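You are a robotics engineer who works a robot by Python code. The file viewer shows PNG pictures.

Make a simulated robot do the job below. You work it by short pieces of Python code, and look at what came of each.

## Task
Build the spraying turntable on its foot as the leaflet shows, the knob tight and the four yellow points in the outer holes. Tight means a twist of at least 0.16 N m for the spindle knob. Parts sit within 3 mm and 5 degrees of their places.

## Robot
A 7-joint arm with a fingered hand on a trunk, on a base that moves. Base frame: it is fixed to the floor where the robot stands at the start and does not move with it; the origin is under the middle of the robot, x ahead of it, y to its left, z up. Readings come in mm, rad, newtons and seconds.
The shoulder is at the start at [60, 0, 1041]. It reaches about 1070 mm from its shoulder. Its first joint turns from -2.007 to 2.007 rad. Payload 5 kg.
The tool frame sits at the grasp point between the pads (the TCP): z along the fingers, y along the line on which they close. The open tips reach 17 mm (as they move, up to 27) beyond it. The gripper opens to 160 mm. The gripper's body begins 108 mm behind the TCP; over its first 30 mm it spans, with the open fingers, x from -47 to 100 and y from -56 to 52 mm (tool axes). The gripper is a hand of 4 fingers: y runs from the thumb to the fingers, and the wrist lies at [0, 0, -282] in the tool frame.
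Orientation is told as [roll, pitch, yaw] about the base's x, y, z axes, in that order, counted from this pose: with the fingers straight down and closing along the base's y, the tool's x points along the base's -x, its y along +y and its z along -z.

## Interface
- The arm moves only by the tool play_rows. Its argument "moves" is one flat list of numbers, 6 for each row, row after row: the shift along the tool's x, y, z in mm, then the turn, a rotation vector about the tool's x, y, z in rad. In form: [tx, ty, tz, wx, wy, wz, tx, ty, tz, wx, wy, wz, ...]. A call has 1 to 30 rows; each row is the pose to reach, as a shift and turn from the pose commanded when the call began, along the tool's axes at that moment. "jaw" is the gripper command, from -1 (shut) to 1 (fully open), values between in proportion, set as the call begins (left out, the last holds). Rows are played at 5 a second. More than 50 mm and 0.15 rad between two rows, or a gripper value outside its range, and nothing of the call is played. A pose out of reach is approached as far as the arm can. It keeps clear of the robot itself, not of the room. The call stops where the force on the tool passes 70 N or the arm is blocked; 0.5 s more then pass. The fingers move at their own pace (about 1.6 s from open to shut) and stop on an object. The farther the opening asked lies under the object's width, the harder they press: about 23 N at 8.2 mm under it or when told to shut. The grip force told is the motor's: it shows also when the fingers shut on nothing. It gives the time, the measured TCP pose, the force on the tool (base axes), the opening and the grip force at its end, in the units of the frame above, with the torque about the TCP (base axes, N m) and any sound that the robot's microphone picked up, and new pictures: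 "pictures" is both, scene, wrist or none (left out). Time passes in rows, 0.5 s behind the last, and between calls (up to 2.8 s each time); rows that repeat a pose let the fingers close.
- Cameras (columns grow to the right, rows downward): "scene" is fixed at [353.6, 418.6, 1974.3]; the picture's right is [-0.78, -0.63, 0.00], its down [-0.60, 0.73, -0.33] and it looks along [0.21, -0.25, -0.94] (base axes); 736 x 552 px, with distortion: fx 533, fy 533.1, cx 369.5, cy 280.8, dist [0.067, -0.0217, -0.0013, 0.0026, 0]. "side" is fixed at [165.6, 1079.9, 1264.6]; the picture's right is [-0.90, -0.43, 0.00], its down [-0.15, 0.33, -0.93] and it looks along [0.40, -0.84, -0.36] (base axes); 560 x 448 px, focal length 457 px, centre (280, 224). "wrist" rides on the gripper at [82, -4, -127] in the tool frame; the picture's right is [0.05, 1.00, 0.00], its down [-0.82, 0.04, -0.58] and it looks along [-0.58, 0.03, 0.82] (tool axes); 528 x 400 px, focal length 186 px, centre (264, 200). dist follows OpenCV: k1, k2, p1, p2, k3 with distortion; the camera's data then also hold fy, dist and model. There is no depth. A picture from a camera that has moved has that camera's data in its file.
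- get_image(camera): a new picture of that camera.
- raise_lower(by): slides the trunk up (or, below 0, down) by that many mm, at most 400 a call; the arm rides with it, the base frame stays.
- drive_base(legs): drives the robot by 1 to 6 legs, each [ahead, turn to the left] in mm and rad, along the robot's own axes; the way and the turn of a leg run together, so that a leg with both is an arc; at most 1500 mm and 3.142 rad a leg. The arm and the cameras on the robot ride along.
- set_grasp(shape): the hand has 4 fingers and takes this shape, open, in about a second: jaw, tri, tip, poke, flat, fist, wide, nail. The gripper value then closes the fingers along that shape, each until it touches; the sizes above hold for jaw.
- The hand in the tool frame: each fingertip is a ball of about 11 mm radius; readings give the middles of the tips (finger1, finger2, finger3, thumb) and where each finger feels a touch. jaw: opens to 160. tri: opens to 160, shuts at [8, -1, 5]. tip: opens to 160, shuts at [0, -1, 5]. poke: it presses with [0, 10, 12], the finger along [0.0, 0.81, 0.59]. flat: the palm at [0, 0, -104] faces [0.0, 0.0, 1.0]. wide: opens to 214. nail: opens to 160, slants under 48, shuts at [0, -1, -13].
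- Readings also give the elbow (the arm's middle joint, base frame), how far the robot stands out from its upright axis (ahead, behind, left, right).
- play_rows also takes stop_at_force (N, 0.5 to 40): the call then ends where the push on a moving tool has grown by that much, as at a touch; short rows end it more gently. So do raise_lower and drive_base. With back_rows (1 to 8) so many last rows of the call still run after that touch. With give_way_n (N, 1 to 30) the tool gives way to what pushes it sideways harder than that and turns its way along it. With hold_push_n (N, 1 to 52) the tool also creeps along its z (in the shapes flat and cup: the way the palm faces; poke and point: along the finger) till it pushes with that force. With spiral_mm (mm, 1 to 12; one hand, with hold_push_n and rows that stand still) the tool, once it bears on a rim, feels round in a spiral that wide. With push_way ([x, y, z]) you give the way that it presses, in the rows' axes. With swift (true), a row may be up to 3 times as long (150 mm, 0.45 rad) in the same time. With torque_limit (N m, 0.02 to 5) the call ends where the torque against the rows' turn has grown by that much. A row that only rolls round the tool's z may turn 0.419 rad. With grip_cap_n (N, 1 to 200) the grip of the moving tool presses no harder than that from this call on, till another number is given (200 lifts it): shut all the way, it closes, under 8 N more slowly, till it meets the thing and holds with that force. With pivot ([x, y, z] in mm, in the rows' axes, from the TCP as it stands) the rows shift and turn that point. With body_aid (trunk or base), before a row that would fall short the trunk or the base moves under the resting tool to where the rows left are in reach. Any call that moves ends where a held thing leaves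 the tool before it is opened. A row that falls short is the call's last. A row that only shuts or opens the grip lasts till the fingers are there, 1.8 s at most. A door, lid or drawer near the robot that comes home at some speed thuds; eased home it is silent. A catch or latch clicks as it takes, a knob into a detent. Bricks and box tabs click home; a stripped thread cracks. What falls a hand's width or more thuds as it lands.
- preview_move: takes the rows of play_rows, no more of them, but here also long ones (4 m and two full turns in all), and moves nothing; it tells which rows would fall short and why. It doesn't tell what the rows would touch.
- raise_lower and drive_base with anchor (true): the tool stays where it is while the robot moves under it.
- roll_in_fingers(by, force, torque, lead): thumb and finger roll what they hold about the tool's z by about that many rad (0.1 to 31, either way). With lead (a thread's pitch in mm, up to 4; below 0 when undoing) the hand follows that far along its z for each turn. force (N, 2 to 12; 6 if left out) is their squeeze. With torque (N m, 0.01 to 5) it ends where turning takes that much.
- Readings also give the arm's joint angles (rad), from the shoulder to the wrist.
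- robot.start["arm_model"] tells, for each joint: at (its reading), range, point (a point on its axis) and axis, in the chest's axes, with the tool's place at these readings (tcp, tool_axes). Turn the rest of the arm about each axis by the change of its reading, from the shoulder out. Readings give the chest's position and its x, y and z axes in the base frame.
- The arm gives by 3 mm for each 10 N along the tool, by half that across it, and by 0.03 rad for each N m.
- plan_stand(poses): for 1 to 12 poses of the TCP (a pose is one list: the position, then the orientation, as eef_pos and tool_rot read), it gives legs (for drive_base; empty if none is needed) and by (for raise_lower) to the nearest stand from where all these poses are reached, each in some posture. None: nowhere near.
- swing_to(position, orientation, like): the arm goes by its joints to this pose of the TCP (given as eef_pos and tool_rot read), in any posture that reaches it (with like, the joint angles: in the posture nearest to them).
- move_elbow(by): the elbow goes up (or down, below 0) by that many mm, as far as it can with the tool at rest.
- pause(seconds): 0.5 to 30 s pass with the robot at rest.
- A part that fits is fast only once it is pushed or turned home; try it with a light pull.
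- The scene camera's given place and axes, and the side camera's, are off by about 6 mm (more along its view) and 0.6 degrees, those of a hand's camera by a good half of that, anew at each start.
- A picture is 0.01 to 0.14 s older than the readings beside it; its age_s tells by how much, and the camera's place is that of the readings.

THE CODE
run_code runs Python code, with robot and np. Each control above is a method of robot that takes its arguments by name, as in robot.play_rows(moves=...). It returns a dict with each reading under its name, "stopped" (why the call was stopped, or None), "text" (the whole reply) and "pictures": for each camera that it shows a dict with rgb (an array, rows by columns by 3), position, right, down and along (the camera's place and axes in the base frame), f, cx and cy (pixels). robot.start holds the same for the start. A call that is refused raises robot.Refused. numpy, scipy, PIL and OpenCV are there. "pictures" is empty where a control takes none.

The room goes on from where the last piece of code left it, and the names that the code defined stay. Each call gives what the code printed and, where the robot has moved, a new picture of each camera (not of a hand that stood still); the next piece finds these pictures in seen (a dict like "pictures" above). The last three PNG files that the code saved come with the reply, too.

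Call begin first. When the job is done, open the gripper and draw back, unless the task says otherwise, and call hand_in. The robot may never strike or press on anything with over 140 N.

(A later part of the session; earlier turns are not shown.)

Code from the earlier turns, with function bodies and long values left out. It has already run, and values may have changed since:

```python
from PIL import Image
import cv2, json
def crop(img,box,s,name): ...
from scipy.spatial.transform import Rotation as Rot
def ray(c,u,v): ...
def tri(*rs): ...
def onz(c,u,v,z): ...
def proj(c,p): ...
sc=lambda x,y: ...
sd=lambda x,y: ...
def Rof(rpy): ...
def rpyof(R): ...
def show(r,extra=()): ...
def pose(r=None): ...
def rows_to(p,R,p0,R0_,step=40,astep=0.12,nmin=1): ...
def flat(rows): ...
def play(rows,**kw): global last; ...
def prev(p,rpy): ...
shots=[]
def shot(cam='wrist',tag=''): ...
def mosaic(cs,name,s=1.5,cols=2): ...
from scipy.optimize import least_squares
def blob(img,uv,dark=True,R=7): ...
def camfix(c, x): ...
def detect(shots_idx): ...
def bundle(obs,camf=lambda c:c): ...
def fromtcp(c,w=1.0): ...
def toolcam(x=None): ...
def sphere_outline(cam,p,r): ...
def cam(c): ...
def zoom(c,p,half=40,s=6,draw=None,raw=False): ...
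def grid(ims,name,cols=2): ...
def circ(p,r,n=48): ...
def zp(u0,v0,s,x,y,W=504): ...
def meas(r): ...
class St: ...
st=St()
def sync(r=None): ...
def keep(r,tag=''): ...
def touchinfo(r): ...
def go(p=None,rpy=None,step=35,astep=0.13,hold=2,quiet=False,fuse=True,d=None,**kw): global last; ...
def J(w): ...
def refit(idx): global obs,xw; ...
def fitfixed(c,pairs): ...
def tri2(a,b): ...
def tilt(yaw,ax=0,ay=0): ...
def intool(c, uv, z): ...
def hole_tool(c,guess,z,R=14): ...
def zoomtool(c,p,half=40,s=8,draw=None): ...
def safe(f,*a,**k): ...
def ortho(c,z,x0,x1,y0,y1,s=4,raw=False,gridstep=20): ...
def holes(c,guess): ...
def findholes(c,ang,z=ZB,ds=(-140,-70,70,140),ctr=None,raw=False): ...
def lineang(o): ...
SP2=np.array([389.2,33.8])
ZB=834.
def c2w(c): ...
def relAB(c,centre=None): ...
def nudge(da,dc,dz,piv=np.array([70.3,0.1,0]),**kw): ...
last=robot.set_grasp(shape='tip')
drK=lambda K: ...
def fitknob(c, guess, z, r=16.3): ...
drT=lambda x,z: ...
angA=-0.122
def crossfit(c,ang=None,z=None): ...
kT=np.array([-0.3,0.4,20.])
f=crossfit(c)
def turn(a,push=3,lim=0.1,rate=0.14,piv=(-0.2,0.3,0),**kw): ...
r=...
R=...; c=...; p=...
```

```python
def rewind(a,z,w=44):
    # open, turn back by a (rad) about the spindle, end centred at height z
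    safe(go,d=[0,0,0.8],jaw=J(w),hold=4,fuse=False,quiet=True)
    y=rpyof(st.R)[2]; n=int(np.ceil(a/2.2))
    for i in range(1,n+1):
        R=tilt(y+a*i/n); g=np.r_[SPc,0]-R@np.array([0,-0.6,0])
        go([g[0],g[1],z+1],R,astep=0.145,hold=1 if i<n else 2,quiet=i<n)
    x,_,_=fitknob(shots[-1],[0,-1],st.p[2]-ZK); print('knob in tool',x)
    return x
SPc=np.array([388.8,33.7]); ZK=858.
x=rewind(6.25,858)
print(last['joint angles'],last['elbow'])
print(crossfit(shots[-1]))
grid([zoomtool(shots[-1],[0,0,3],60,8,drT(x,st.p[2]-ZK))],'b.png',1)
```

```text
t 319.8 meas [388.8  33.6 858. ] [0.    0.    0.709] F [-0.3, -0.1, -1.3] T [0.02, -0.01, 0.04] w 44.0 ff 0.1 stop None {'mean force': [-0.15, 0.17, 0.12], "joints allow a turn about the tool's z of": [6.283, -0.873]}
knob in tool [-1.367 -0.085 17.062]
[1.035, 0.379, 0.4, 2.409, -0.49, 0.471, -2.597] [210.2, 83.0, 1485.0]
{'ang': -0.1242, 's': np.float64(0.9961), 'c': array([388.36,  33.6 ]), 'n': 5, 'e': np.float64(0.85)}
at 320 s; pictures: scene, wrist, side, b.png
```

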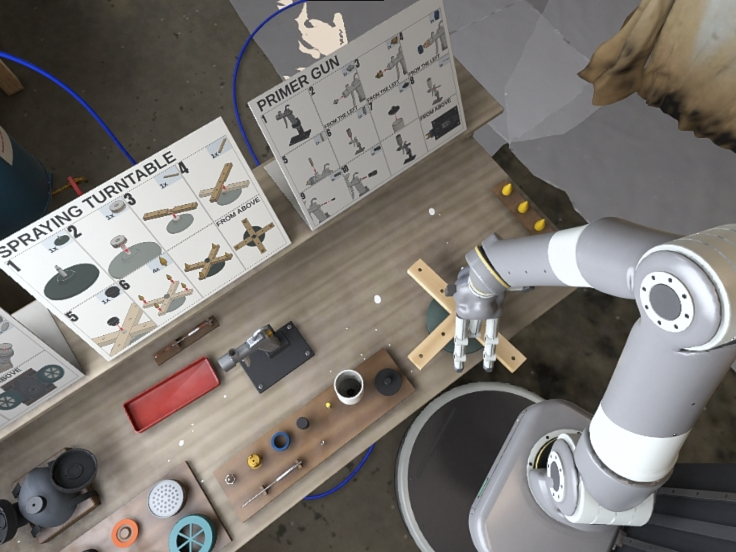

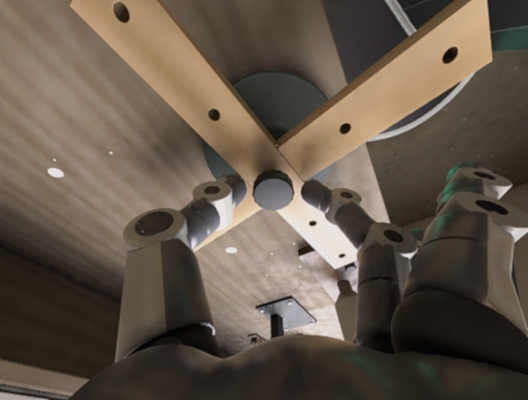

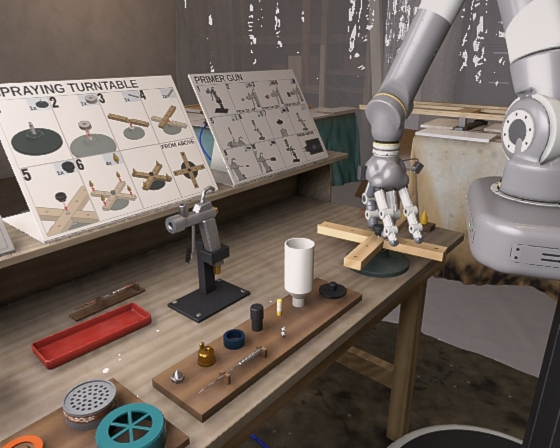

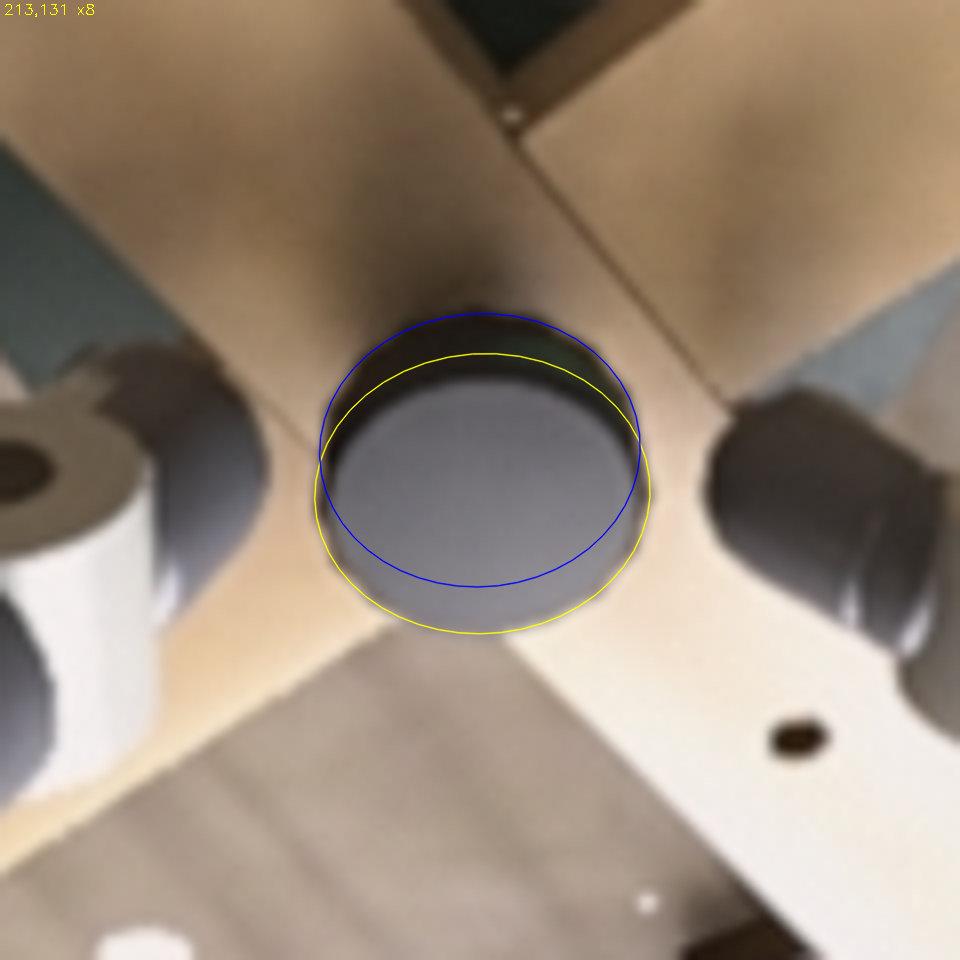

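```python
def crosspose(c,ang=None):
    # camera in the cross frame (origin: top centre), from the holes of one picture
    ang=angA if ang is None else ang
    cc=cam(c); M=[];UV=[]
    for k in range(4):
        for d in(70,140):
            a=ang+k*np.pi/2; p=np.r_[SP2+d*np.array([np.cos(a),np.sin(a)]),ZB]
            dep=(p-cc['position'])@cc['along']
            if dep<30: continue
            uv=proj(cc,p); b=blob(c['rgb'],uv-.5,R=int(np.clip(186*6/dep+5,7,20)))
            if b is not None and np.linalg.norm(b+.5-uv)<6: M.append([d*np.cos(k*np.pi/2),d*np.sin(k*np.pi/2),0]);UV.append(b+.5)
    M=np.array(M);UV=np.array(UV)
    def W(x,m): return (Rot.from_euler('z',x[3])*Rot.from_rotvec([x[4],x[5],0])).apply(m)+x[:3]
    f=lambda x: np.r_[np.ravel([proj(cc,q)-uv for q,uv in zip(W(x,M),UV)])/0.25,x[4:6]/0.004,(x[2]-ZB)/3]
    s=least_squares(f,np.r_[SP2,ZB,ang,0,0],x_scale='jac',loss='soft_l1'); return s.x,len(M),(lambda m:W(s.x,m))
def knobheight(c,ang=None):
    x,n,W=crosspose(c,ang); p,R=c2w(c)
    best=[]
    for h in(18,22,26):
        q=R.T@(W([0,0,h])-p); k,_,_=fitknob(c,q[:2],q[2]); best.append((h,k[0]-q[0],k[1]-q[1],k[2]))
    b=np.array(best); h=np.interp(0,b[:,1],b[:,0]); return round(h,2),round(np.interp(h,b[:,0],b[:,2]),2),round(np.interp(h,b[:,0],b[:,3]),2),x.round(3),n
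for i in range(-10,0): 
    try: print(i,shots[i]['tcp'][0],knobheight(shots[i]))
    except Exception as e: print(i,e)
```

```text
-10 [389.5  32.3 872.2] (np.float64(26.0), np.float64(1.28), np.float64(18.56), array([388.731,  33.721, 834.907,  -0.124,  -0.002,  -0.001]), 4)
-9 [389.   32.2 859.5] (np.float64(25.7), np.float64(-0.3), np.float64(16.85), array([388.434,  34.202, 835.669,  -0.124,  -0.001,  -0.   ]), 4)
-8 [389.2  31.7 858.9] (np.float64(26.0), np.float64(-0.34), np.float64(16.87), array([389.525,  33.503, 834.278,  -0.125,  -0.002,  -0.002]), 5)
-7 [387.9  31.6 858.5] (np.float64(26.0), np.float64(0.33), np.float64(16.78), array([388.42 ,  32.082, 835.581,  -0.126,  -0.002,   0.   ]), 4)
-6 [388.2  32.  858.4] (np.float64(25.78), np.float64(0.72), np.float64(16.76), array([388.424,  33.313, 834.739,  -0.126,  -0.001,   0.001]), 6)
-5 [388.7  32.6 857.1] (np.float64(25.07), np.float64(-0.37), np.float64(16.88), array([388.909,  34.265, 834.501,  -0.13 ,  -0.007,   0.   ]), 5)
-4 [388.8  32.7 857.3] (np.float64(25.06), np.float64(-0.45), np.float64(16.8), array([388.935,  34.354, 834.546,  -0.124,  -0.008,   0.001]), 5)
-3 [386.1  31.7 857.4] (np.float64(26.0), np.float64(0.78), np.float64(16.61), array([388.497,  33.302, 834.068,  -0.122,  -0.003,   0.001]), 7)
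-2 [388.3  32.7 858.9] (np.float64(26.0), np.float64(-0.44), np.float64(16.66), array([387.985,  32.691, 835.316,  -0.125,  -0.004,   0.   ]), 6)
-1 [387.9  32.8 858.5] (np.float64(24.9), np.float64(-0.43), np.float64(16.76), array([388.723,  33.8  , 834.196,  -0.123,  -0.008,   0.002]), 5)
at 320 s; pictures: none, as the robot has not moved
```

```python
def knobheight(c,ang=None):
    x,n,W=crosspose(c,ang); p,R=c2w(c)
    best=[]
    for h in(17,21,25,29):
        q=R.T@(W([0,0,h])-p); k,_,_=fitknob(c,q[:2],q[2]); best.append((h,k[0]-q[0],k[1]-q[1],k[2]))
    b=np.array(best); h=np.interp(0,b[:,1],b[:,0]); return 'h %.2f dy %.2f r %.2f'%(h,np.interp(h,b[:,0],b[:,2]),np.interp(h,b[:,0],b[:,3])),x.round(3),n
def grip(cap=12):
    r=safe(go,d=[0,0,0],jaw=-1,hold=6,grip_cap_n=cap,fuse=False); return r
def stroke(total=6.2,lim=0.1,push=2.5):
    for i in range(4):
        r=turn(total/4,push=push,lim=lim,piv=(0,0,0))
        if r['stopped']: break
    return r
go(d=[0,0,0.7],fuse=False)
grip(); print(knobheight(shots[-1]))
r=stroke()
for i in range(-4,0): print(knobheight(shots[i]))
```

```text
t 320.5 meas [388.1  33.8 859.2] [-0.    -0.001  0.705] F [-0.4, 0.6, 0.7] T [0.01, 0.0, 0.01] w 44.0 ff 0.0 stop None {'mean force': [0.02, -0.15, -0.32], "joints allow a turn about the tool's z of": [6.283, -0.873]}
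t 322.9 meas [388.4  33.7 858.7] [ 0.    -0.001  0.705] F [1.5, -0.3, -0.2] T [-0.01, 0.03, -0.01] w 29.2 ff 11.8 stop None {'mean force': [0.26, -0.33, 0.04], 'touch': [None, [-0.2, 15.1, 5.6], None, [-0.3, -17.0, 4.6]], "joints allow a turn about the tool's z of": [6.283, -0.873]}
('h 25.05 dy -0.51 r 16.82', array([388.17 ,  33.891, 833.933,  -0.125,  -0.006,   0.001]), 5)
t 325.7 p [390.   31.4 857.9] [ 0.004  0.002 -0.844] F [1.2, -2.5, 4.2] T [-0.03, -0.02, 0.0] w 29.3 11.5 j7 -1.365 stop None {'touch': [None, [-0.1, 16.2, 6.2], None, [-0.1, -17.1, 4.1]]}
t 328.5 p [388.2  32.6 857.4] [ 0.003  0.003 -2.4  ] F [1.2, -4.3, 1.4] T [-0.05, -0.08, 0.0] w 30.1 12.0 j7 -0.141 stop None {'touch': [None, [-0.2, 15.6, 5.3], None, [-0.3, -15.9, 3.8]]}
t 331.3 p [388.7  33.3 857. ] [-0.     0.     2.334] F [-0.2, -0.8, 3.3] T [-0.06, 0.04, 0.02] w 30.1 12.2 j7 1.037 stop None {'touch': [None, [0.6, 15.9, 6.5], None, [-0.4, -15.9, 3.4]]}
t 334.2 p [389.5  33.4 856.7] [-0.002 -0.     0.781] F [1.7, -1.4, 3.1] T [0.0, 0.01, 0.05] w 30.1 12.0 j7 2.203 stop None {'touch': [None, [-0.3, 15.6, 6.5], None, [-0.5, -18.2, 2.9]]}
('h 26.90 dy -0.53 r 16.56', array([389.682,  32.262, 833.673,  -0.125,  -0.002,  -0.001]), 5)
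('h 26.54 dy 0.22 r 16.50', array([388.477,  33.075, 833.861,  -0.127,  -0.001,  -0.   ]), 4)
('h 24.42 dy 0.75 r 16.71', array([388.496,  33.181, 834.475,  -0.128,  -0.002,  -0.001]), 5)
('h 23.74 dy -0.34 r 16.92', array([389.295,  33.946, 834.563,  -0.125,  -0.008,   0.001]), 5)
at 334 s; pictures: scene, wrist, side
```

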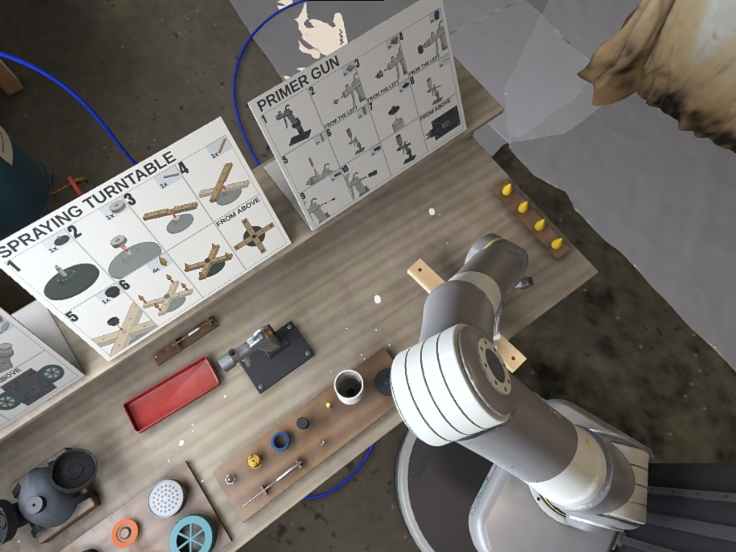

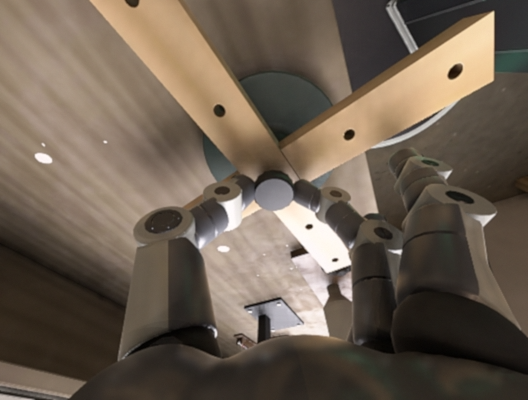

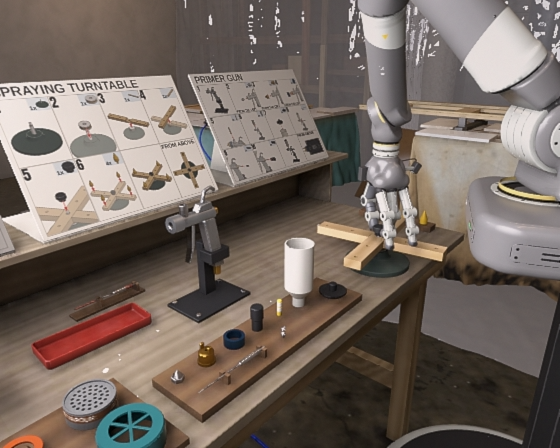

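```python
ZK=857.5
x=rewind(6.2,857.3); print(knobheight(shots[-1]))
grip()
r=stroke()
print(knobheight(shots[-1]))
```

```text
t 346.2 meas [388.3  35.  858.3] [-0.005  0.003  0.701] F [0.1, -0.2, -0.1] T [0.01, 0.01, 0.0] w 45.0 ff 0.1 stop None {'mean force': [0.18, -0.35, -0.4], "joints allow a turn about the tool's z of": [6.283, -0.873]}
knob in tool [-1.024 -1.034 17.005]
('h 23.68 dy -0.42 r 16.81', array([388.911,  34.529, 835.076,  -0.124,  -0.008,   0.002]), 5)
t 348.8 meas [388.5  34.6 858.1] [-0.004  0.003  0.698] F [1.4, -1.5, 0.1] T [-0.01, 0.03, 0.0] w 29.5 ff 12.2 stop None {'mean force': [0.38, -0.66, 0.06], 'touch': [None, [-1.1, 15.4, 6.0], None, [0.8, -17.7, 4.0]], "joints allow a turn about the tool's z of": [6.283, -0.873]}
t 351.7 p [389.1  32.9 857. ] [ 0.    -0.002 -0.857] F [0.8, -1.2, 0.3] T [0.04, -0.03, 0.02] w 29.1 11.9 j7 -1.335 stop None {'touch': [None, [-1.2, 15.3, 5.9], None, [1.2, -17.0, 4.5]]}
t 354.5 p [387.7  33.4 856.2] [ 0.002  0.    -2.402] F [2.3, -3.8, 3.2] T [-0.05, -0.05, 0.04] w 30.3 11.6 j7 -0.133 stop None {'touch': [None, [-0.9, 17.1, 6.3], None, [1.0, -16.5, 3.1]]}
t 357.3 p [388.   33.3 855.4] [-0.003  0.003  2.325] F [1.1, -2.9, 3.4] T [-0.04, -0.01, 0.02] w 30.4 11.8 j7 1.033 stop None {'touch': [None, [-0.2, 15.6, 5.9], None, [1.3, -16.9, 2.8]]}
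t 360.1 p [388.4  34.  855.1] [-0.003  0.004  0.777] F [1.2, -1.8, 2.5] T [-0.06, 0.0, 0.06] w 30.7 12.0 j7 2.208 stop None {'touch': [None, [-1.0, 15.2, 5.2], None, [1.0, -18.2, 4.2]]}
('h 22.62 dy -0.33 r 16.86', array([389.039,  34.245, 834.808,  -0.124,  -0.009,   0.002]), 5)
at 360 s; pictures: scene, wrist, side
```

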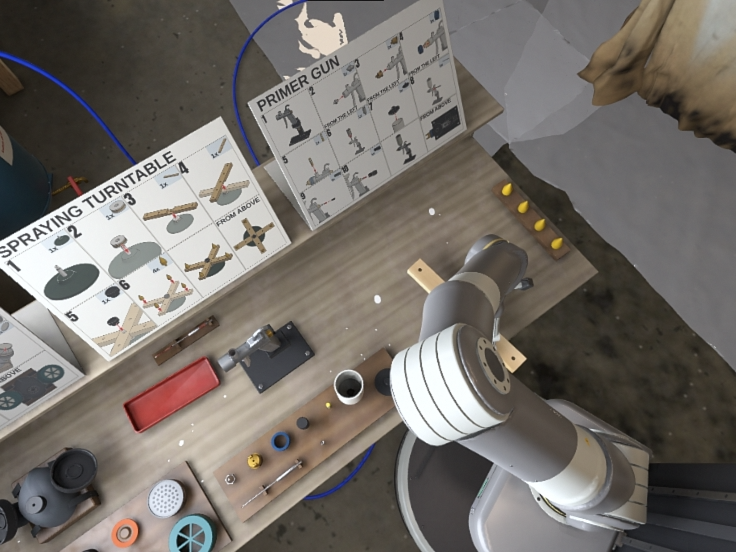

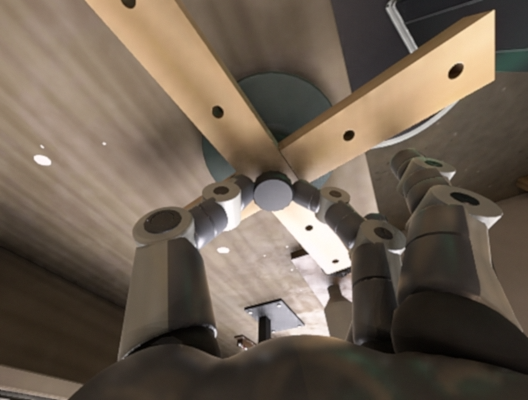

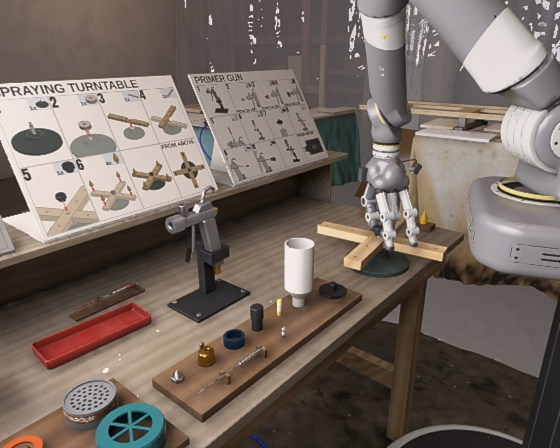

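```python
def turn2(a,lim=0.1,rate=0.14,lead=1.25,hold=0,**kw):
    n=int(np.ceil(abs(a)/rate)); rows=[[0,0,lead*a*i/n/6.283,0,0,a*i/n] for i in range(1,n+1)]; rows+=[rows[-1]]*hold
    if lim: kw['torque_limit']=lim
    r=play(rows,pictures='wrist',**kw); sync(r); keep(r)
    print('t',r['time_s'],'p',st.p.round(1),rpyof(st.R),'F',r['contact_force'],'T',r['torque'],'w',r['grip_width'],r['finger_force'],'j7',r['joint angles'][6],'stop',r['stopped'],{k:v for k,v in touchinfo(r).items() if 'joints' not in k and 'stopped' not in k})
    return r
def stroke2(total=6.2,lim=0.1):
    for i in range(4):
        r=turn2(total/4,lim=lim)
        if r['stopped']: break
    return r
SPc=np.array([388.8,33.4]); ZK=857.
x=rewind(6.2,857.0); print(knobheight(shots[-1]))
grip(14)
r=stroke2()
print(knobheight(shots[-1]))
```

```text
t 372.9 meas [388.8  34.5 857.3] [0.003 0.002 0.695] F [0.5, -0.1, -0.2] T [0.01, 0.0, 0.0] w 42.8 ff 0.1 stop None {'mean force': [0.27, 0.04, 0.01], "joints allow a turn about the tool's z of": [6.283, -0.873]}
knob in tool [-0.227  0.031 16.907]
('h 22.42 dy -0.41 r 16.80', array([388.395,  34.681, 834.658,  -0.125,  -0.008,   0.002]), 5)
t 375.1 meas [388.7  34.6 856.8] [0.005 0.001 0.693] F [-0.9, -0.8, -0.5] T [0.02, 0.03, 0.05] w 28.7 ff 13.9 stop None {'mean force': [-0.36, 0.13, 0.05], 'touch': [None, [-1.3, 16.3, 6.3], None, [2.7, -17.5, 3.9]], "joints allow a turn about the tool's z of": [6.283, -0.873]}
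t 377.9 p [390.   32.2 857. ] [ 0.002  0.    -0.857] F [3.6, -3.2, -0.5] T [0.01, -0.03, 0.06] w 28.0 14.3 j7 -1.332 stop None {'touch': [None, [-1.0, 15.8, 6.3], None, [1.4, -17.6, 4.0]]}
t 380.7 p [387.9  32.5 856.5] [ 0.001  0.006 -2.407] F [-0.5, -4.4, 0.5] T [-0.1, -0.07, 0.05] w 27.4 14.1 j7 -0.126 stop None {'touch': [None, [-1.5, 16.3, 6.8], None, [1.0, -16.7, 4.3]]}
t 383.4 p [387.1  33.7 856. ] [ 0.005 -0.002  2.33 ] F [-1.3, -4.2, 0.2] T [-0.03, 0.06, 0.01] w 27.5 13.8 j7 1.045 stop None {'touch': [None, [-0.7, 15.5, 5.7], None, [0.6, -16.6, 3.4]]}
t 386.6 p [388.1  34.  856.7] [ 0.005 -0.004  0.78 ] F [1.1, -0.7, 0.6] T [0.02, -0.01, 0.11] w 27.7 14.0 j7 2.201 stop stopped in row 12: the torque grew by the amount asked; the commanded pose is now the measured one {'touch': [None, [-1.0, 15.9, 6.7], None, [1.6, -16.9, 4.7]]}
('h 21.05 dy -0.35 r 16.88', array([387.888,  34.251, 835.184,  -0.124,  -0.006,   0.002]), 5)
at 387 s; pictures: scene, wrist, side
```

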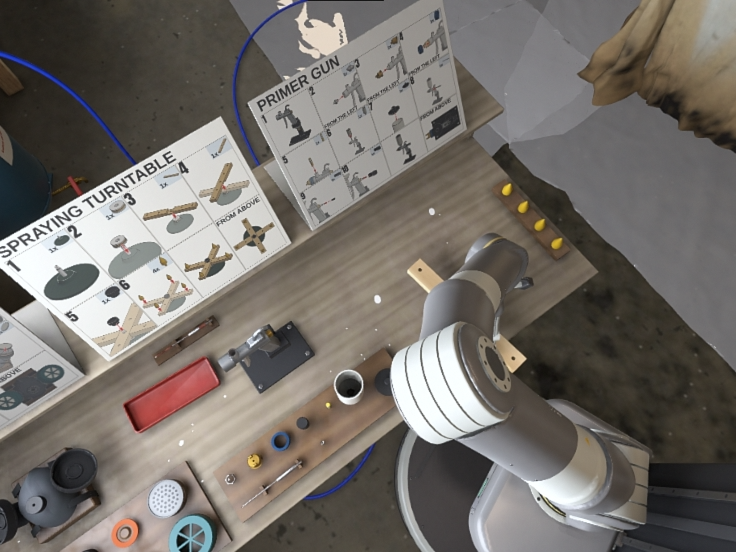

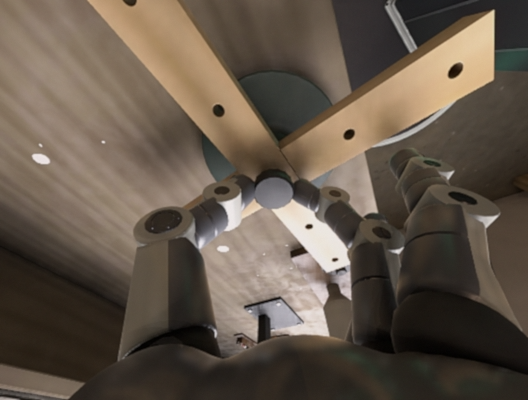

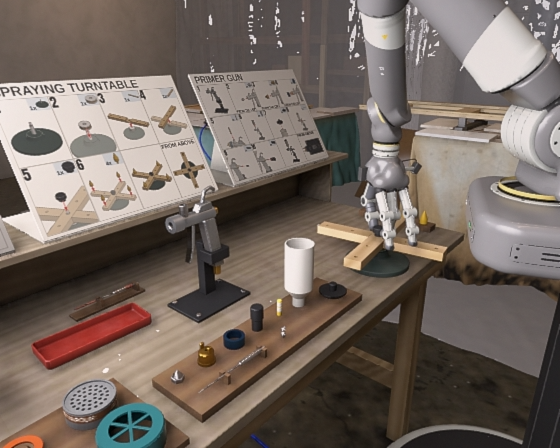

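```python
ZK=856.; SPc=np.array([388.7,33.5])
x=rewind(6.2,855.3); print(knobheight(shots[-1]))
r=grip(20)
def torq(n=5):
    T=[]
    for i in range(n):
        r=robot.pause(seconds=0.5); T.append(r['torque'])
    return np.mean(T,0).round(3),np.std(T,0).round(3)
print('rest',torq())
for i in range(6):
    r=turn2(0.06,lim=0.25,rate=0.02,hold=1)
    T=torq(4); print('   ',T)
    if r['stopped'] or T[0][2]>0.19: break
print(knobheight(shots[-1]))
```

```text
t 399.2 meas [389.6  34.  855.7] [-0.004  0.002  0.697] F [0.3, 0.3, -0.7] T [-0.02, -0.01, 0.02] w 44.8 ff 0.0 stop None {'mean force': [0.23, -0.12, -0.01], "joints allow a turn about the tool's z of": [6.283, -0.873]}
knob in tool [ 0.451  0.167 16.836]
('h 21.27 dy -0.41 r 16.80', array([388.73 ,  33.9  , 834.623,  -0.125,  -0.009,   0.002]), 5)
t 401.6 meas [390.1  33.9 855.3] [-0.003  0.001  0.696] F [1.9, 0.2, -0.6] T [0.0, 0.03, 0.03] w 30.5 ff 20.2 stop None {'mean force': [1.06, -0.49, -0.07], 'touch': [None, [-0.2, 16.3, 5.2], None, [2.0, -17.8, 4.5]], "joints allow a turn about the tool's z of": [6.283, -0.873]}
rest (array([0.014, 0.004, 0.048]), array([0.014, 0.023, 0.024]))
t 405.0 p [390.3  34.6 856.5] [-0.003  0.     0.642] F [2.7, -2.6, 0.3] T [-0.03, -0.02, 0.15] w 30.3 20.4 j7 -2.499 stop None {'touch': [None, [2.2, 17.2, 4.8], None, [2.4, -16.5, 5.0]]}
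    (array([-0.   ,  0.02 ,  0.178]), array([0.019, 0.021, 0.019]))
t 407.9 p [389.9  34.2 856.4] [-0.002  0.     0.584] F [3.7, -2.8, -0.4] T [-0.01, -0.04, 0.17] w 30.3 20.1 j7 -2.454 stop None {'touch': [None, [2.2, 17.4, 5.4], None, [2.0, -16.9, 4.2]]}
    (array([0.002, 0.   , 0.205]), array([0.011, 0.021, 0.022]))
('h 20.65 dy -0.34 r 16.83', array([388.399,  34.06 , 836.186,  -0.125,  -0.002,  -0.001]), 4)
at 410 s; pictures: scene, wrist, side
```

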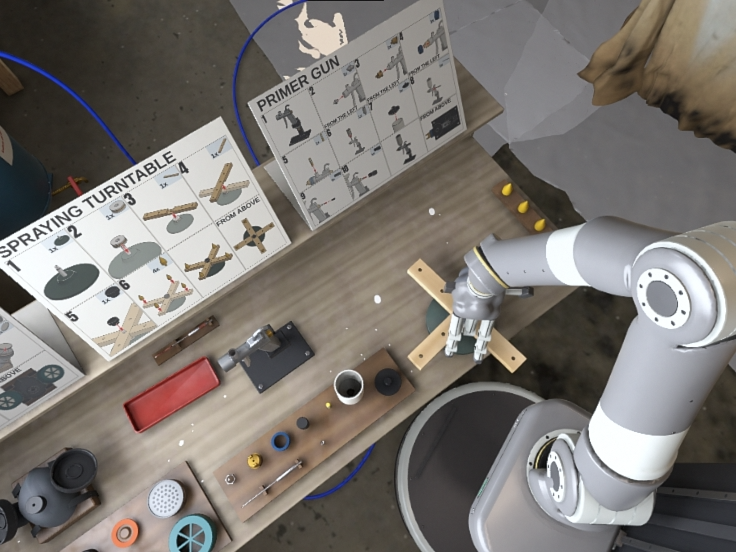

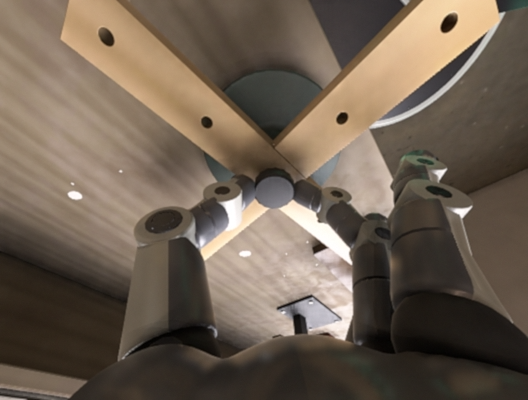

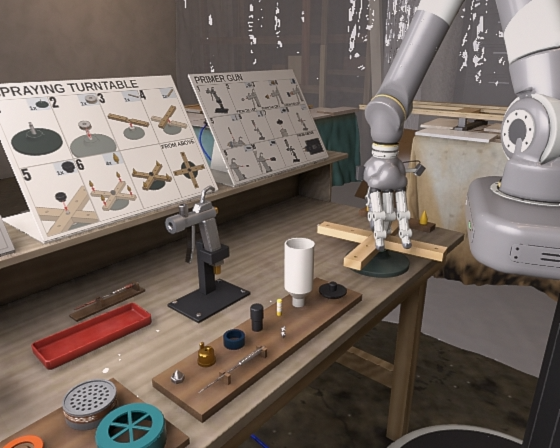

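```python
print('now',torq(10))
r=turn2(0.07,lim=0.12,rate=0.02,hold=1); print('after',torq(12))
r=safe(go,d=[0,0,0],jaw=J(46),hold=4,fuse=False)
print('zero',torq(10)); print(knobheight(shots[-1])); print(last['text'])
```

```text
now (array([ 0.019, -0.002,  0.191]), array([0.014, 0.014, 0.017]))
t 416.1 p [390.6  34.6 855.5] [-0.004 -0.003  0.516] F [4.8, -2.4, 0.0] T [-0.03, 0.02, 0.22] w 30.2 19.9 j7 -2.4 stop None {'touch': [None, [2.1, 17.4, 4.7], None, [2.4, -17.3, 4.3]]}
after (array([ 0.005, -0.009,  0.221]), array([0.014, 0.014, 0.023]))
t 424.6 meas [390.6  34.6 855.5] [-0.003 -0.003  0.516] F [0.2, 0.0, 0.3] T [0.02, -0.01, 0.0] w 46.5 ff 0.1 stop None {'mean force': [0.42, -0.08, 0.39], "joints allow a turn about the tool's z of": [6.283, -1.047]}
zero (array([-0.006,  0.016, -0.   ]), array([0.027, 0.016, 0.015]))
('h 21.08 dy -0.59 r 16.72', array([388.565,  34.689, 835.584,  -0.12 ,  -0.   ,   0.   ]), 4)
time_s: 424.6
eef_pos: [390.1, 34.3, 855.6]
tool_rot: [-0.004, -0.002, 0.515]
contact_force: [0.2, 0.0, 0.3]
mean force: [0.42, -0.08, 0.39]
torque: [0.02, -0.01, 0.0]
grip_width: 46.5
finger_force: 0.1
shape: tip
fingertips: [[30.0, 124.5, -14.8], [0.3, 32.7, 6.1], [-30.3, 124.0, -15.1], [0.2, -36.0, 3.4]]
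joint angles: [1.012, 0.387, 0.379, 2.407, -0.485, 0.456, -2.4]
elbow: [208.3, 85.3, 1485.9]
joints allow a turn about the tool's z of: [6.283, -1.047]
trunk travel left (down, up): [-750.0, 240.0]
robot x, y, heading: [25.5, 207.0, 0.123]
stands out: [401.0, 302.0, 345.0, 345.0]
chest position: [26.6, 208.9, 1140.9]
chest axes: [[0.993, 0.1182, 0.0], [-0.1182, 0.993, 0.0], [0.0, 0.0, 1.0]]
at 430 s; pictures: scene, wrist, side
```

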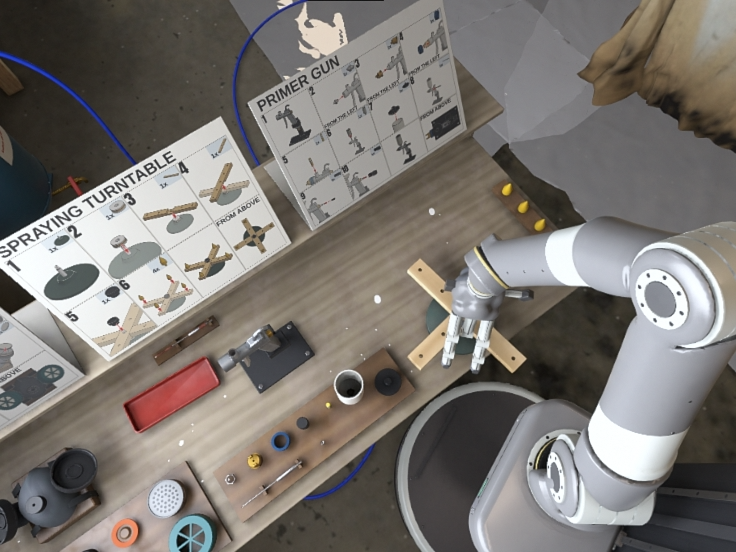

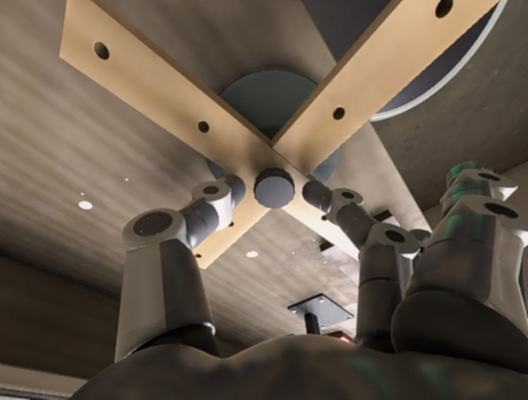

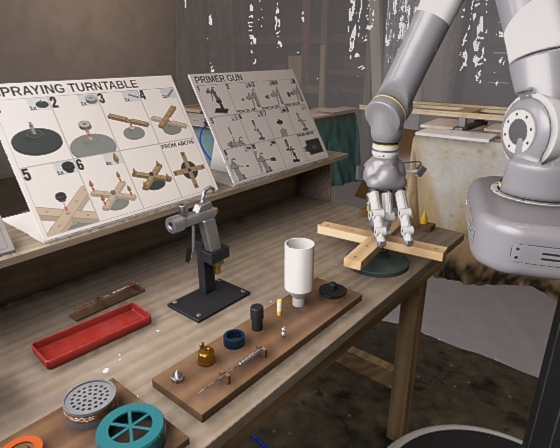

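```python
go(d=[0,0,50],step=10,stop_at_force=3)
n0=len(shots)
go([430,-150,920],tilt(-0.25),step=30)
go([440,-235,880],tilt(-0.25),step=20)
go([420,-215,880],tilt(-1.0),step=20)
go([410,-215,870],tilt(-1.82),step=20)
go([400,-280,880],tilt(-1.82),step=20)
print(last['joint angles'])
mosaic(shots[n0:],'a.png',1.3)
```

```text
t 432.4 meas [389.3  34.4 906.3] [-0.002 -0.003  0.507] F [0.1, 0.0, 0.2] T [0.01, 0.01, 0.01] w 46.5 ff 0.1 stop None {'mean force': [0.46, -0.01, 0.04], "joints allow a turn about the tool's z of": [6.283, -1.047]}
t 434.3 meas [ 429.9 -150.5  920.7] [ 0.004  0.006 -0.258] F [0.2, -0.5, 0.1] T [-0.02, -0.02, -0.01] w 46.7 ff 0.0 stop None {'mean force': [-0.14, -0.21, 0.17], "joints allow a turn about the tool's z of": [6.283, -1.222]}
t 435.9 meas [ 438.4 -235.6  880.7] [ 0.001 -0.    -0.256] F [-0.9, -0.2, 0.3] T [0.02, 0.04, 0.01] w 46.7 ff 0.0 stop None {'mean force': [-0.26, -0.47, -0.15], "joints allow a turn about the tool's z of": [6.283, -1.047]}
t 437.8 meas [ 418.8 -216.8  880.1] [-0.002 -0.    -1.001] F [0.2, 0.5, 0.5] T [0.04, 0.0, 0.02] w 46.7 ff 0.0 stop None {'mean force': [-0.18, -0.09, -0.3], "joints allow a turn about the tool's z of": [6.283, -1.745]}
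t 439.9 meas [ 407.8 -216.3  870.4] [ 0.002  0.    -1.823] F [-0.4, -1.0, 0.0] T [0.05, -0.01, -0.03] w 46.7 ff 0.2 stop None {'mean force': [0.28, -0.26, 0.05], "joints allow a turn about the tool's z of": [5.585, -2.618]}
t 441.3 meas [ 398.6 -279.9  879.9] [-0.001  0.002 -1.823] F [0.1, -1.2, 0.1] T [0.03, 0.0, 0.04] w 46.7 ff 0.0 stop None {'mean force': [-0.24, -0.42, 0.27], "joints allow a turn about the tool's z of": [5.585, -2.443]}
[1.002, 0.709, -0.169, 1.653, -0.089, 0.925, -1.115]
at 441 s; pictures: scene, wrist, side, a.png
```

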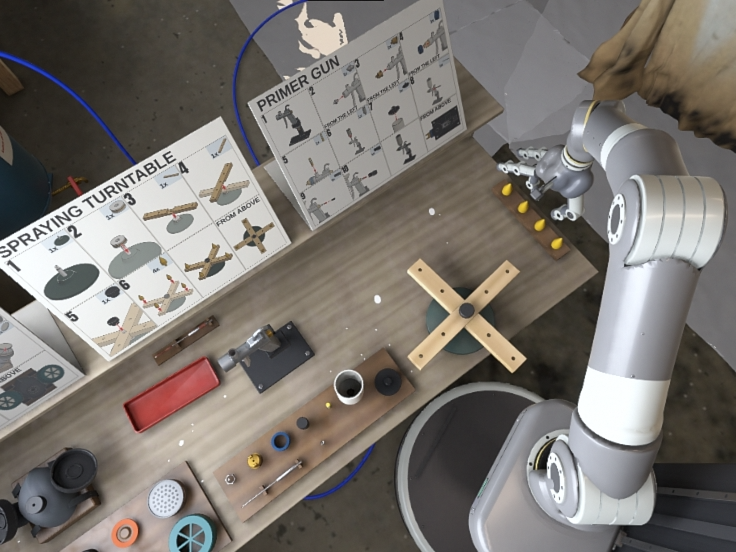

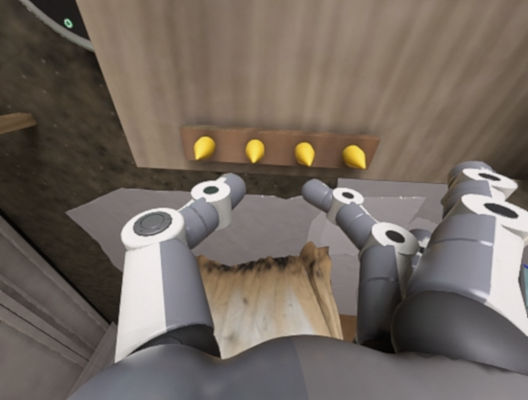

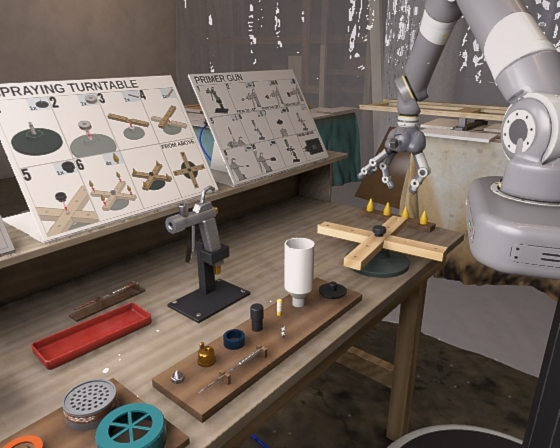

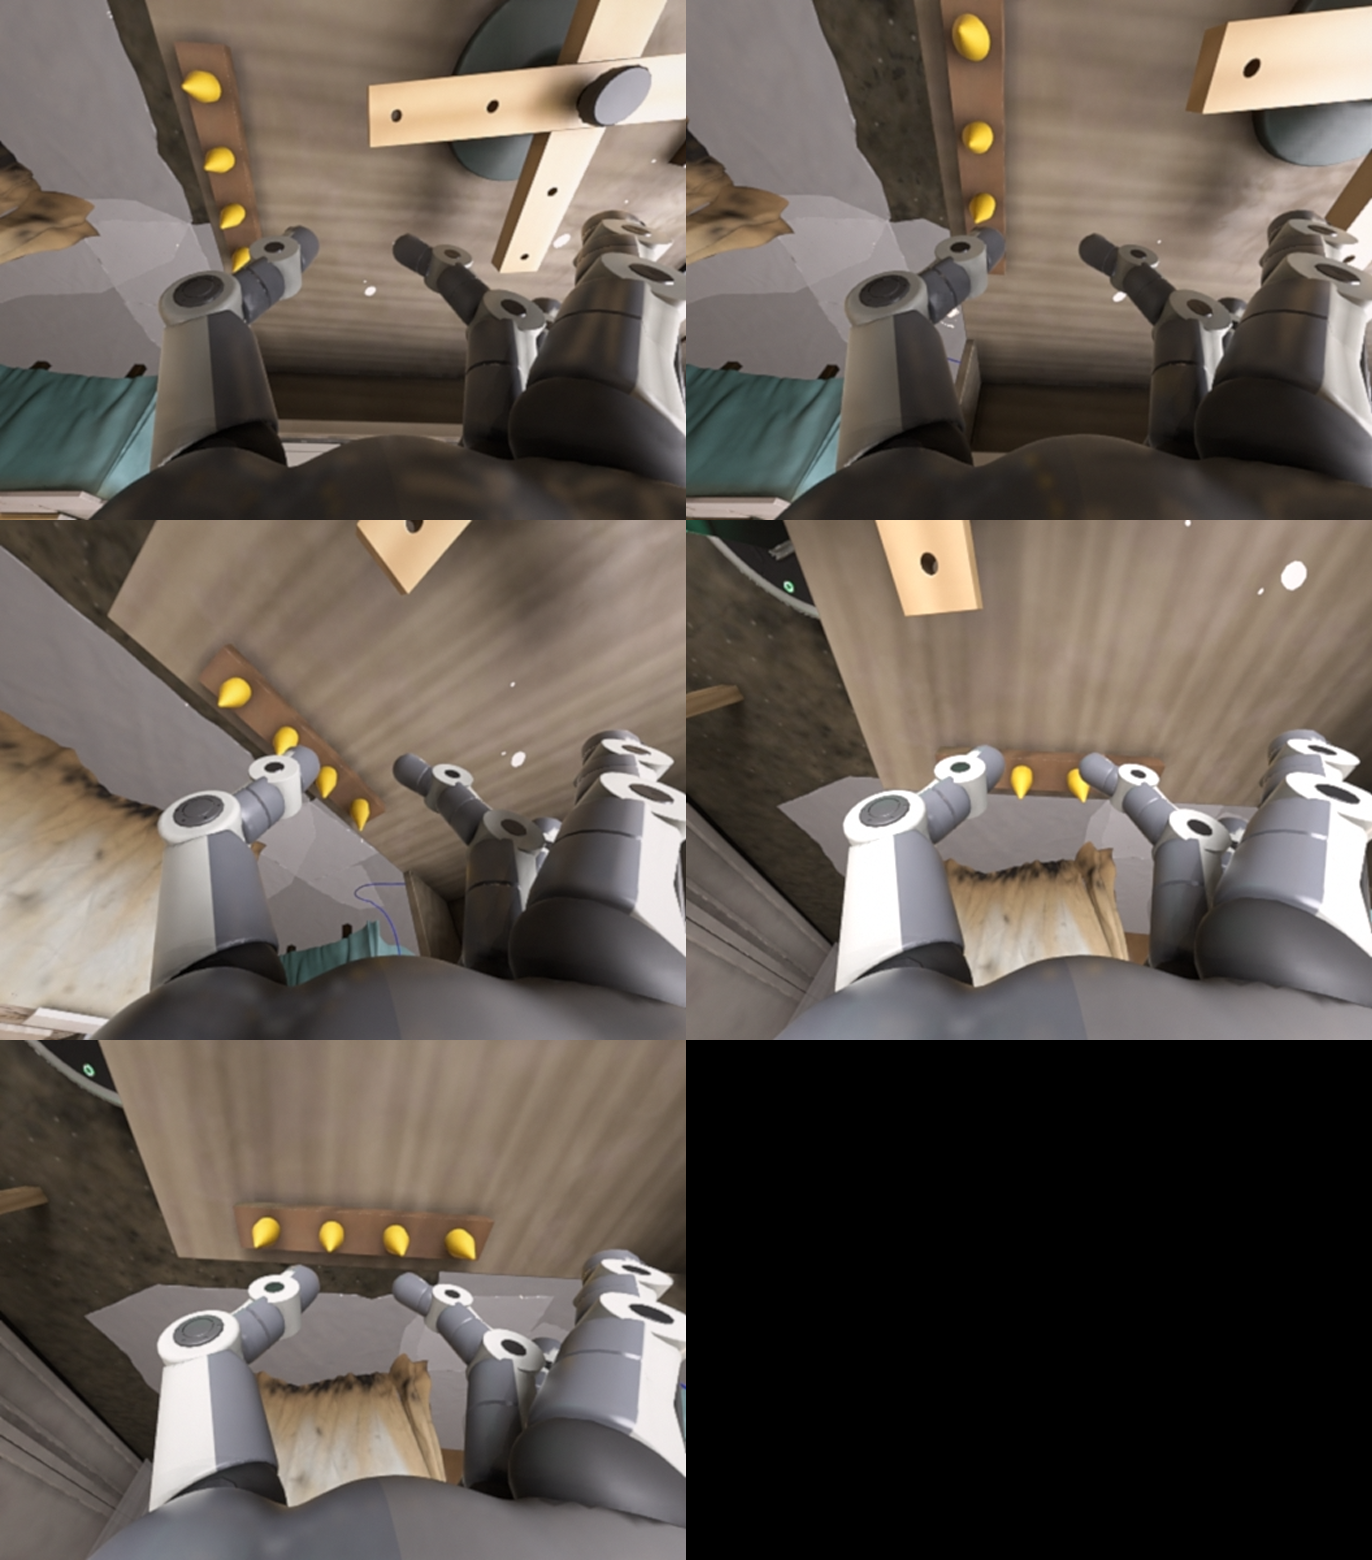

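```python
from skimage import measure
```

```text
Traceback (most recent call last):
  File "code72", line 2, in <module>
    from skimage import measure
ModuleNotFoundError: No module named 'skimage'
at 441 s; pictures: none, as the robot has not moved
```

```python
PT={1:np.array([494.,-304.1]),2:np.array([436.6,-290.2]),3:np.array([379.,-275.2]),4:np.array([321.,-259.9])}
def yscore(rgb):
    f=rgb.astype(np.float32); return (np.minimum(f[...,0],f[...,1]*1.25)-f[...,2])
def ycontour(c,uv,half=36,up=4):
    u0,v0=int(uv[0])-half,int(uv[1])-half
    im=np.array(Image.fromarray(c['rgb']).crop((u0,v0,u0+2*half,v0+2*half)).resize((2*half*up,2*half*up),Image.BICUBIC)).astype(np.float32)
    sat=(np.minimum(im[...,0],im[...,1]*1.25)-im[...,2])/(im.max(2)+15)
    m=(sat>0.52).astype(np.uint8); n,lab=cv2.connectedComponents(m); l=lab[half*up,half*up]
    if l==0: return None
    cs,_=cv2.findContours((lab==l).astype(np.uint8),cv2.RETR_EXTERNAL,cv2.CHAIN_APPROX_NONE); q=max(cs,key=len)[:,0,:].astype(float)
    return (q[::6]+0.5)/up+[u0,v0]
def rays(cc,E):
    x=(E[:,0]-cc['cx'])/cc['f'];y=(E[:,1]-cc['cy'])/cc['f']
    return cc['along']+x[:,None]*cc['right']+y[:,None]*cc['down']
def silres(cc,E,xy,zs,rs,tiltv=(0,0),zp=0):
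    d=rays(cc,E); o=cc['position']; t=(zs[None,:]-o[2])/d[:,2:3]
    Xq=o[0]+t*d[:,0:1]-xy[0]-tiltv[0]*(zs-zp); Yq=o[1]+t*d[:,1:2]-xy[1]-tiltv[1]*(zs-zp)
    return (np.hypot(Xq,Yq)-rs[None,:]).min(1)
use=[(0,k) for k in(1,2,3,4)]+[(1,k) for k in(1,2,3)]+[(3,k) for k in(1,2,3,4)]+[(4,k) for k in(2,3,4)]+[(5,k) for k in(1,2,3,4)]+[(n0,k) for k in(2,3,4)]+[(n0+1,k) for k in(3,4)]+[(n0+2,4),(n0+2,1),(n0+3,3)]+[(n0+4,k) for k in(1,2,3,4)]
data=[]
for i,k in use:
    cc=cam(shots[i]); E=ycontour(shots[i],proj(cc,np.r_[PT[k],795]))
    if E is not None: data.append((i,k,cc,E))
def prof(x):
    zs=np.linspace(x[0],x[4],60); return zs,np.interp(zs,[x[0],x[2],x[4]],[x[1],x[3],x[5]])
def res(x):
    zs,rs=prof(x[8:14]); return np.concatenate([silres(cc,E,x[2*k-2:2*k]+x[14+2*j:16+2*j],zs,rs) for j,(i,k,cc,E) in enumerate(data)]+[x[14:]*0.5])
s=least_squares(res,np.r_[np.ravel([PT[k] for k in(1,2,3,4)]),781,12,796,10,821,0.8,np.zeros(2*len(data))],loss='soft_l1',f_scale=0.4)
print(s.x[:14],np.median(abs(s.fun))); print(s.x[14:].reshape(-1,2).std(0))
for k in PT: PT[k]=s.x[2*k-2:2*k]
pf=s.x[8:14].copy()
def drP(xy,dz=0): return [(circ(np.r_[xy,pf[0]+dz],pf[1]),(255,0,0)),(circ(np.r_[xy,pf[2]+dz],pf[3]),(0,255,0)),(circ(np.r_[xy,pf[4]+dz],max(pf[5],.3)),(0,0,255))]
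grid([zoom(shots[i],np.r_[PT[k],797],25,9,drP(PT[k])) for i,k in((3,2),(5,1),(4,3),(n0+3,3),(n0+2,4),(n0+1,4))],'a.png',3)
```

```text
[ 494.985 -302.883  437.563 -288.182  379.965 -273.178  322.281 -257.994  780.906   10.893  793.323   11.143  822.476    1.705] 0.23618178023720127
[0.497 0.354]
at 441 s; pictures: a.png
```

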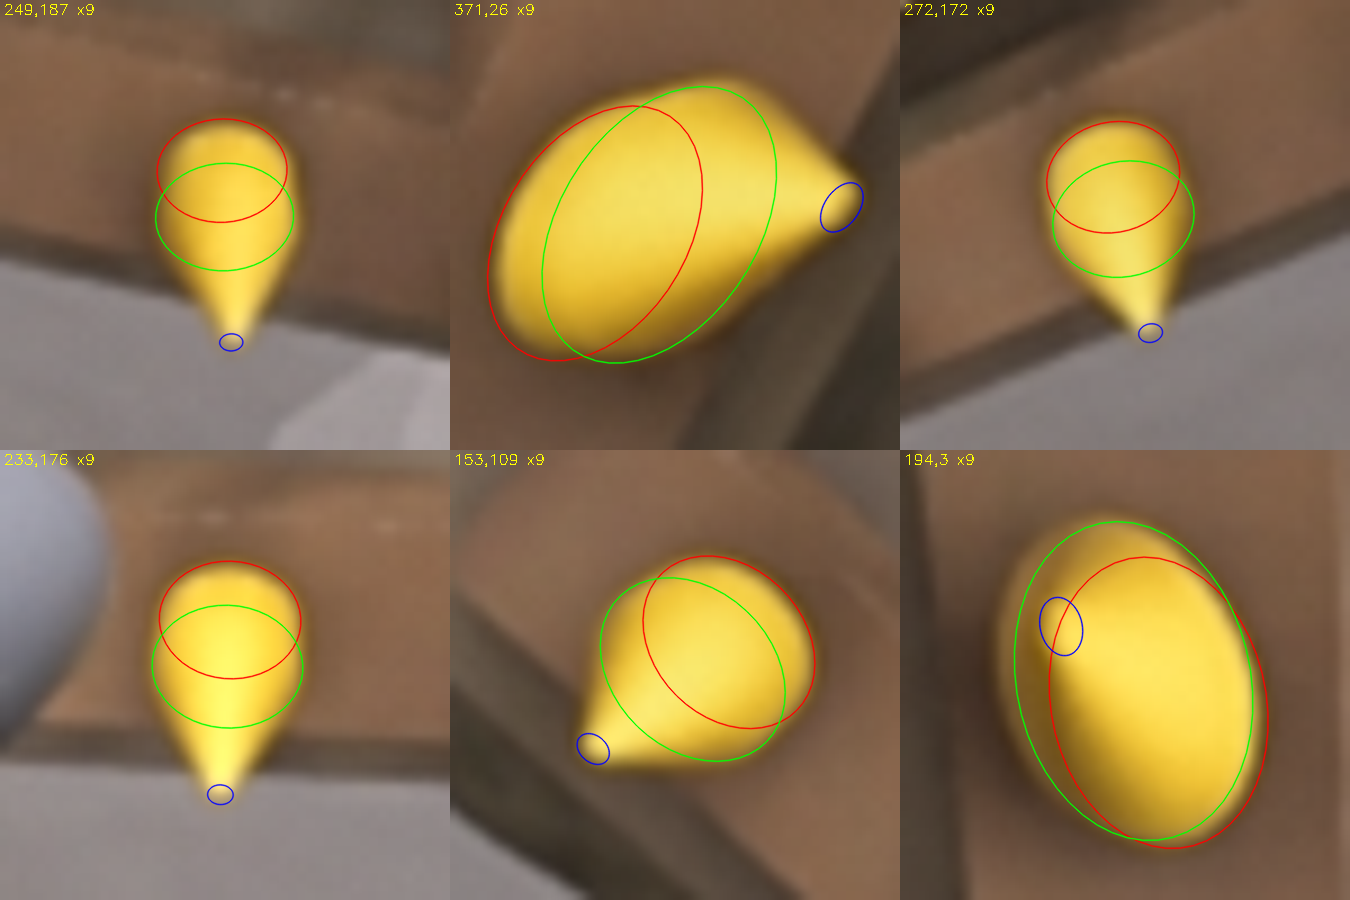

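```python
PZ=np.array([0,12.4,41.5]); PR=np.array([11.0,11.1,1.7])
def fitpt(c,xy,zb,free_tilt=False,show_=None):
    # point in the tool frame; zb = tool depth of its base. returns x,y of base, tilt (dx/dh,dy/dh)
    tc=toolcam(); E=ycontour(c,proj(tc,[xy[0],xy[1],zb-16]),half=44)
    hs=np.linspace(0,PZ[-1],60); rs=np.interp(hs,PZ,PR); zs=zb-hs
    def res(x):
        tl=(-x[2],-x[3]) if free_tilt else (0,0)
        return np.r_[silres(tc,E,x[:2],zs,rs+x[4],tl,zb),x[2:4]*2,x[4]*2]
    s=least_squares(res,[xy[0],xy[1],0,0,0],loss='cauchy',f_scale=0.25)
    return s.x,np.median(abs(s.fun))
def drPT(x,zb): return [(circ([x[0]+x[2]*h,x[1]+x[3]*h,zb-h],r),col) for h,r,col in zip(PZ,PR,((255,0,0),(0,255,0),(0,0,255)))]
def over(k,yaw):
    R=tilt(yaw); g=np.r_[PT[k],0]-R@np.array([0,-0.6,0])
    go([g[0],g[1],880],R,jaw=J(40),step=25,quiet=True)
    go([g[0],g[1],825],R,step=12,stop_at_force=3)
    x,e=fitpt(shots[-1],[0,-0.6],st.p[2]-781); print('pt',x,e)
    go(d=st.R@np.array([x[0],x[1]+0.6,0])+[0,0,805-st.p[2]],step=5,stop_at_force=2.5)
    x,e=fitpt(shots[-1],[0,-0.6],st.p[2]-781); print('pt',x,e)
    go(d=st.R@np.array([x[0],x[1]+0.6,0])*0.7+[0,0,797.5-st.p[2]],step=1.5,stop_at_force=2.5)
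    x,e=fitpt(shots[-1],[0,-0.6],st.p[2]-781,True); print('pt',x,e)
    return x
x=over(1,-0.254)
grid([zoomtool(shots[-1],[0,0,0],70,7,drPT(x,st.p[2]-781))],'b.png',1)
```

```text
t 447.1 meas [ 493.9 -303.1  824.8] [-0.003  0.002 -0.253] F [-0.5, 0.5, -0.6] T [-0.02, 0.0, -0.02] w 39.4 ff 0.1 stop None {'mean force': [0.2, 0.44, 0.12], "joints allow a turn about the tool's z of": [6.283, -0.873]}
pt [-0.243 -0.787  0.     0.    -0.89 ] 0.2958951884734269
t 448.5 meas [ 495.4 -303.1  805.1] [-0.003  0.003 -0.256] F [-0.1, 0.5, 0.6] T [-0.01, 0.02, 0.01] w 39.4 ff 0.0 stop None {'mean force': [0.19, -0.11, -0.17], "joints allow a turn about the tool's z of": [6.283, -0.873]}
pt [ 1.31  -1.486 -0.     0.    -1.233] 0.2592078938740414
t 450.3 meas [ 493.3 -303.5  798.1] [-0.004  0.002 -0.254] F [0.9, 0.3, -0.2] T [0.03, 0.0, -0.03] w 39.4 ff 0.1 stop None {'mean force': [0.16, -0.05, -0.64], "joints allow a turn about the tool's z of": [6.283, -0.873]}
pt [-1.181 -1.324  0.037 -0.024 -1.087] 0.14816492581553042
at 450 s; pictures: scene, wrist, side, b.png
```

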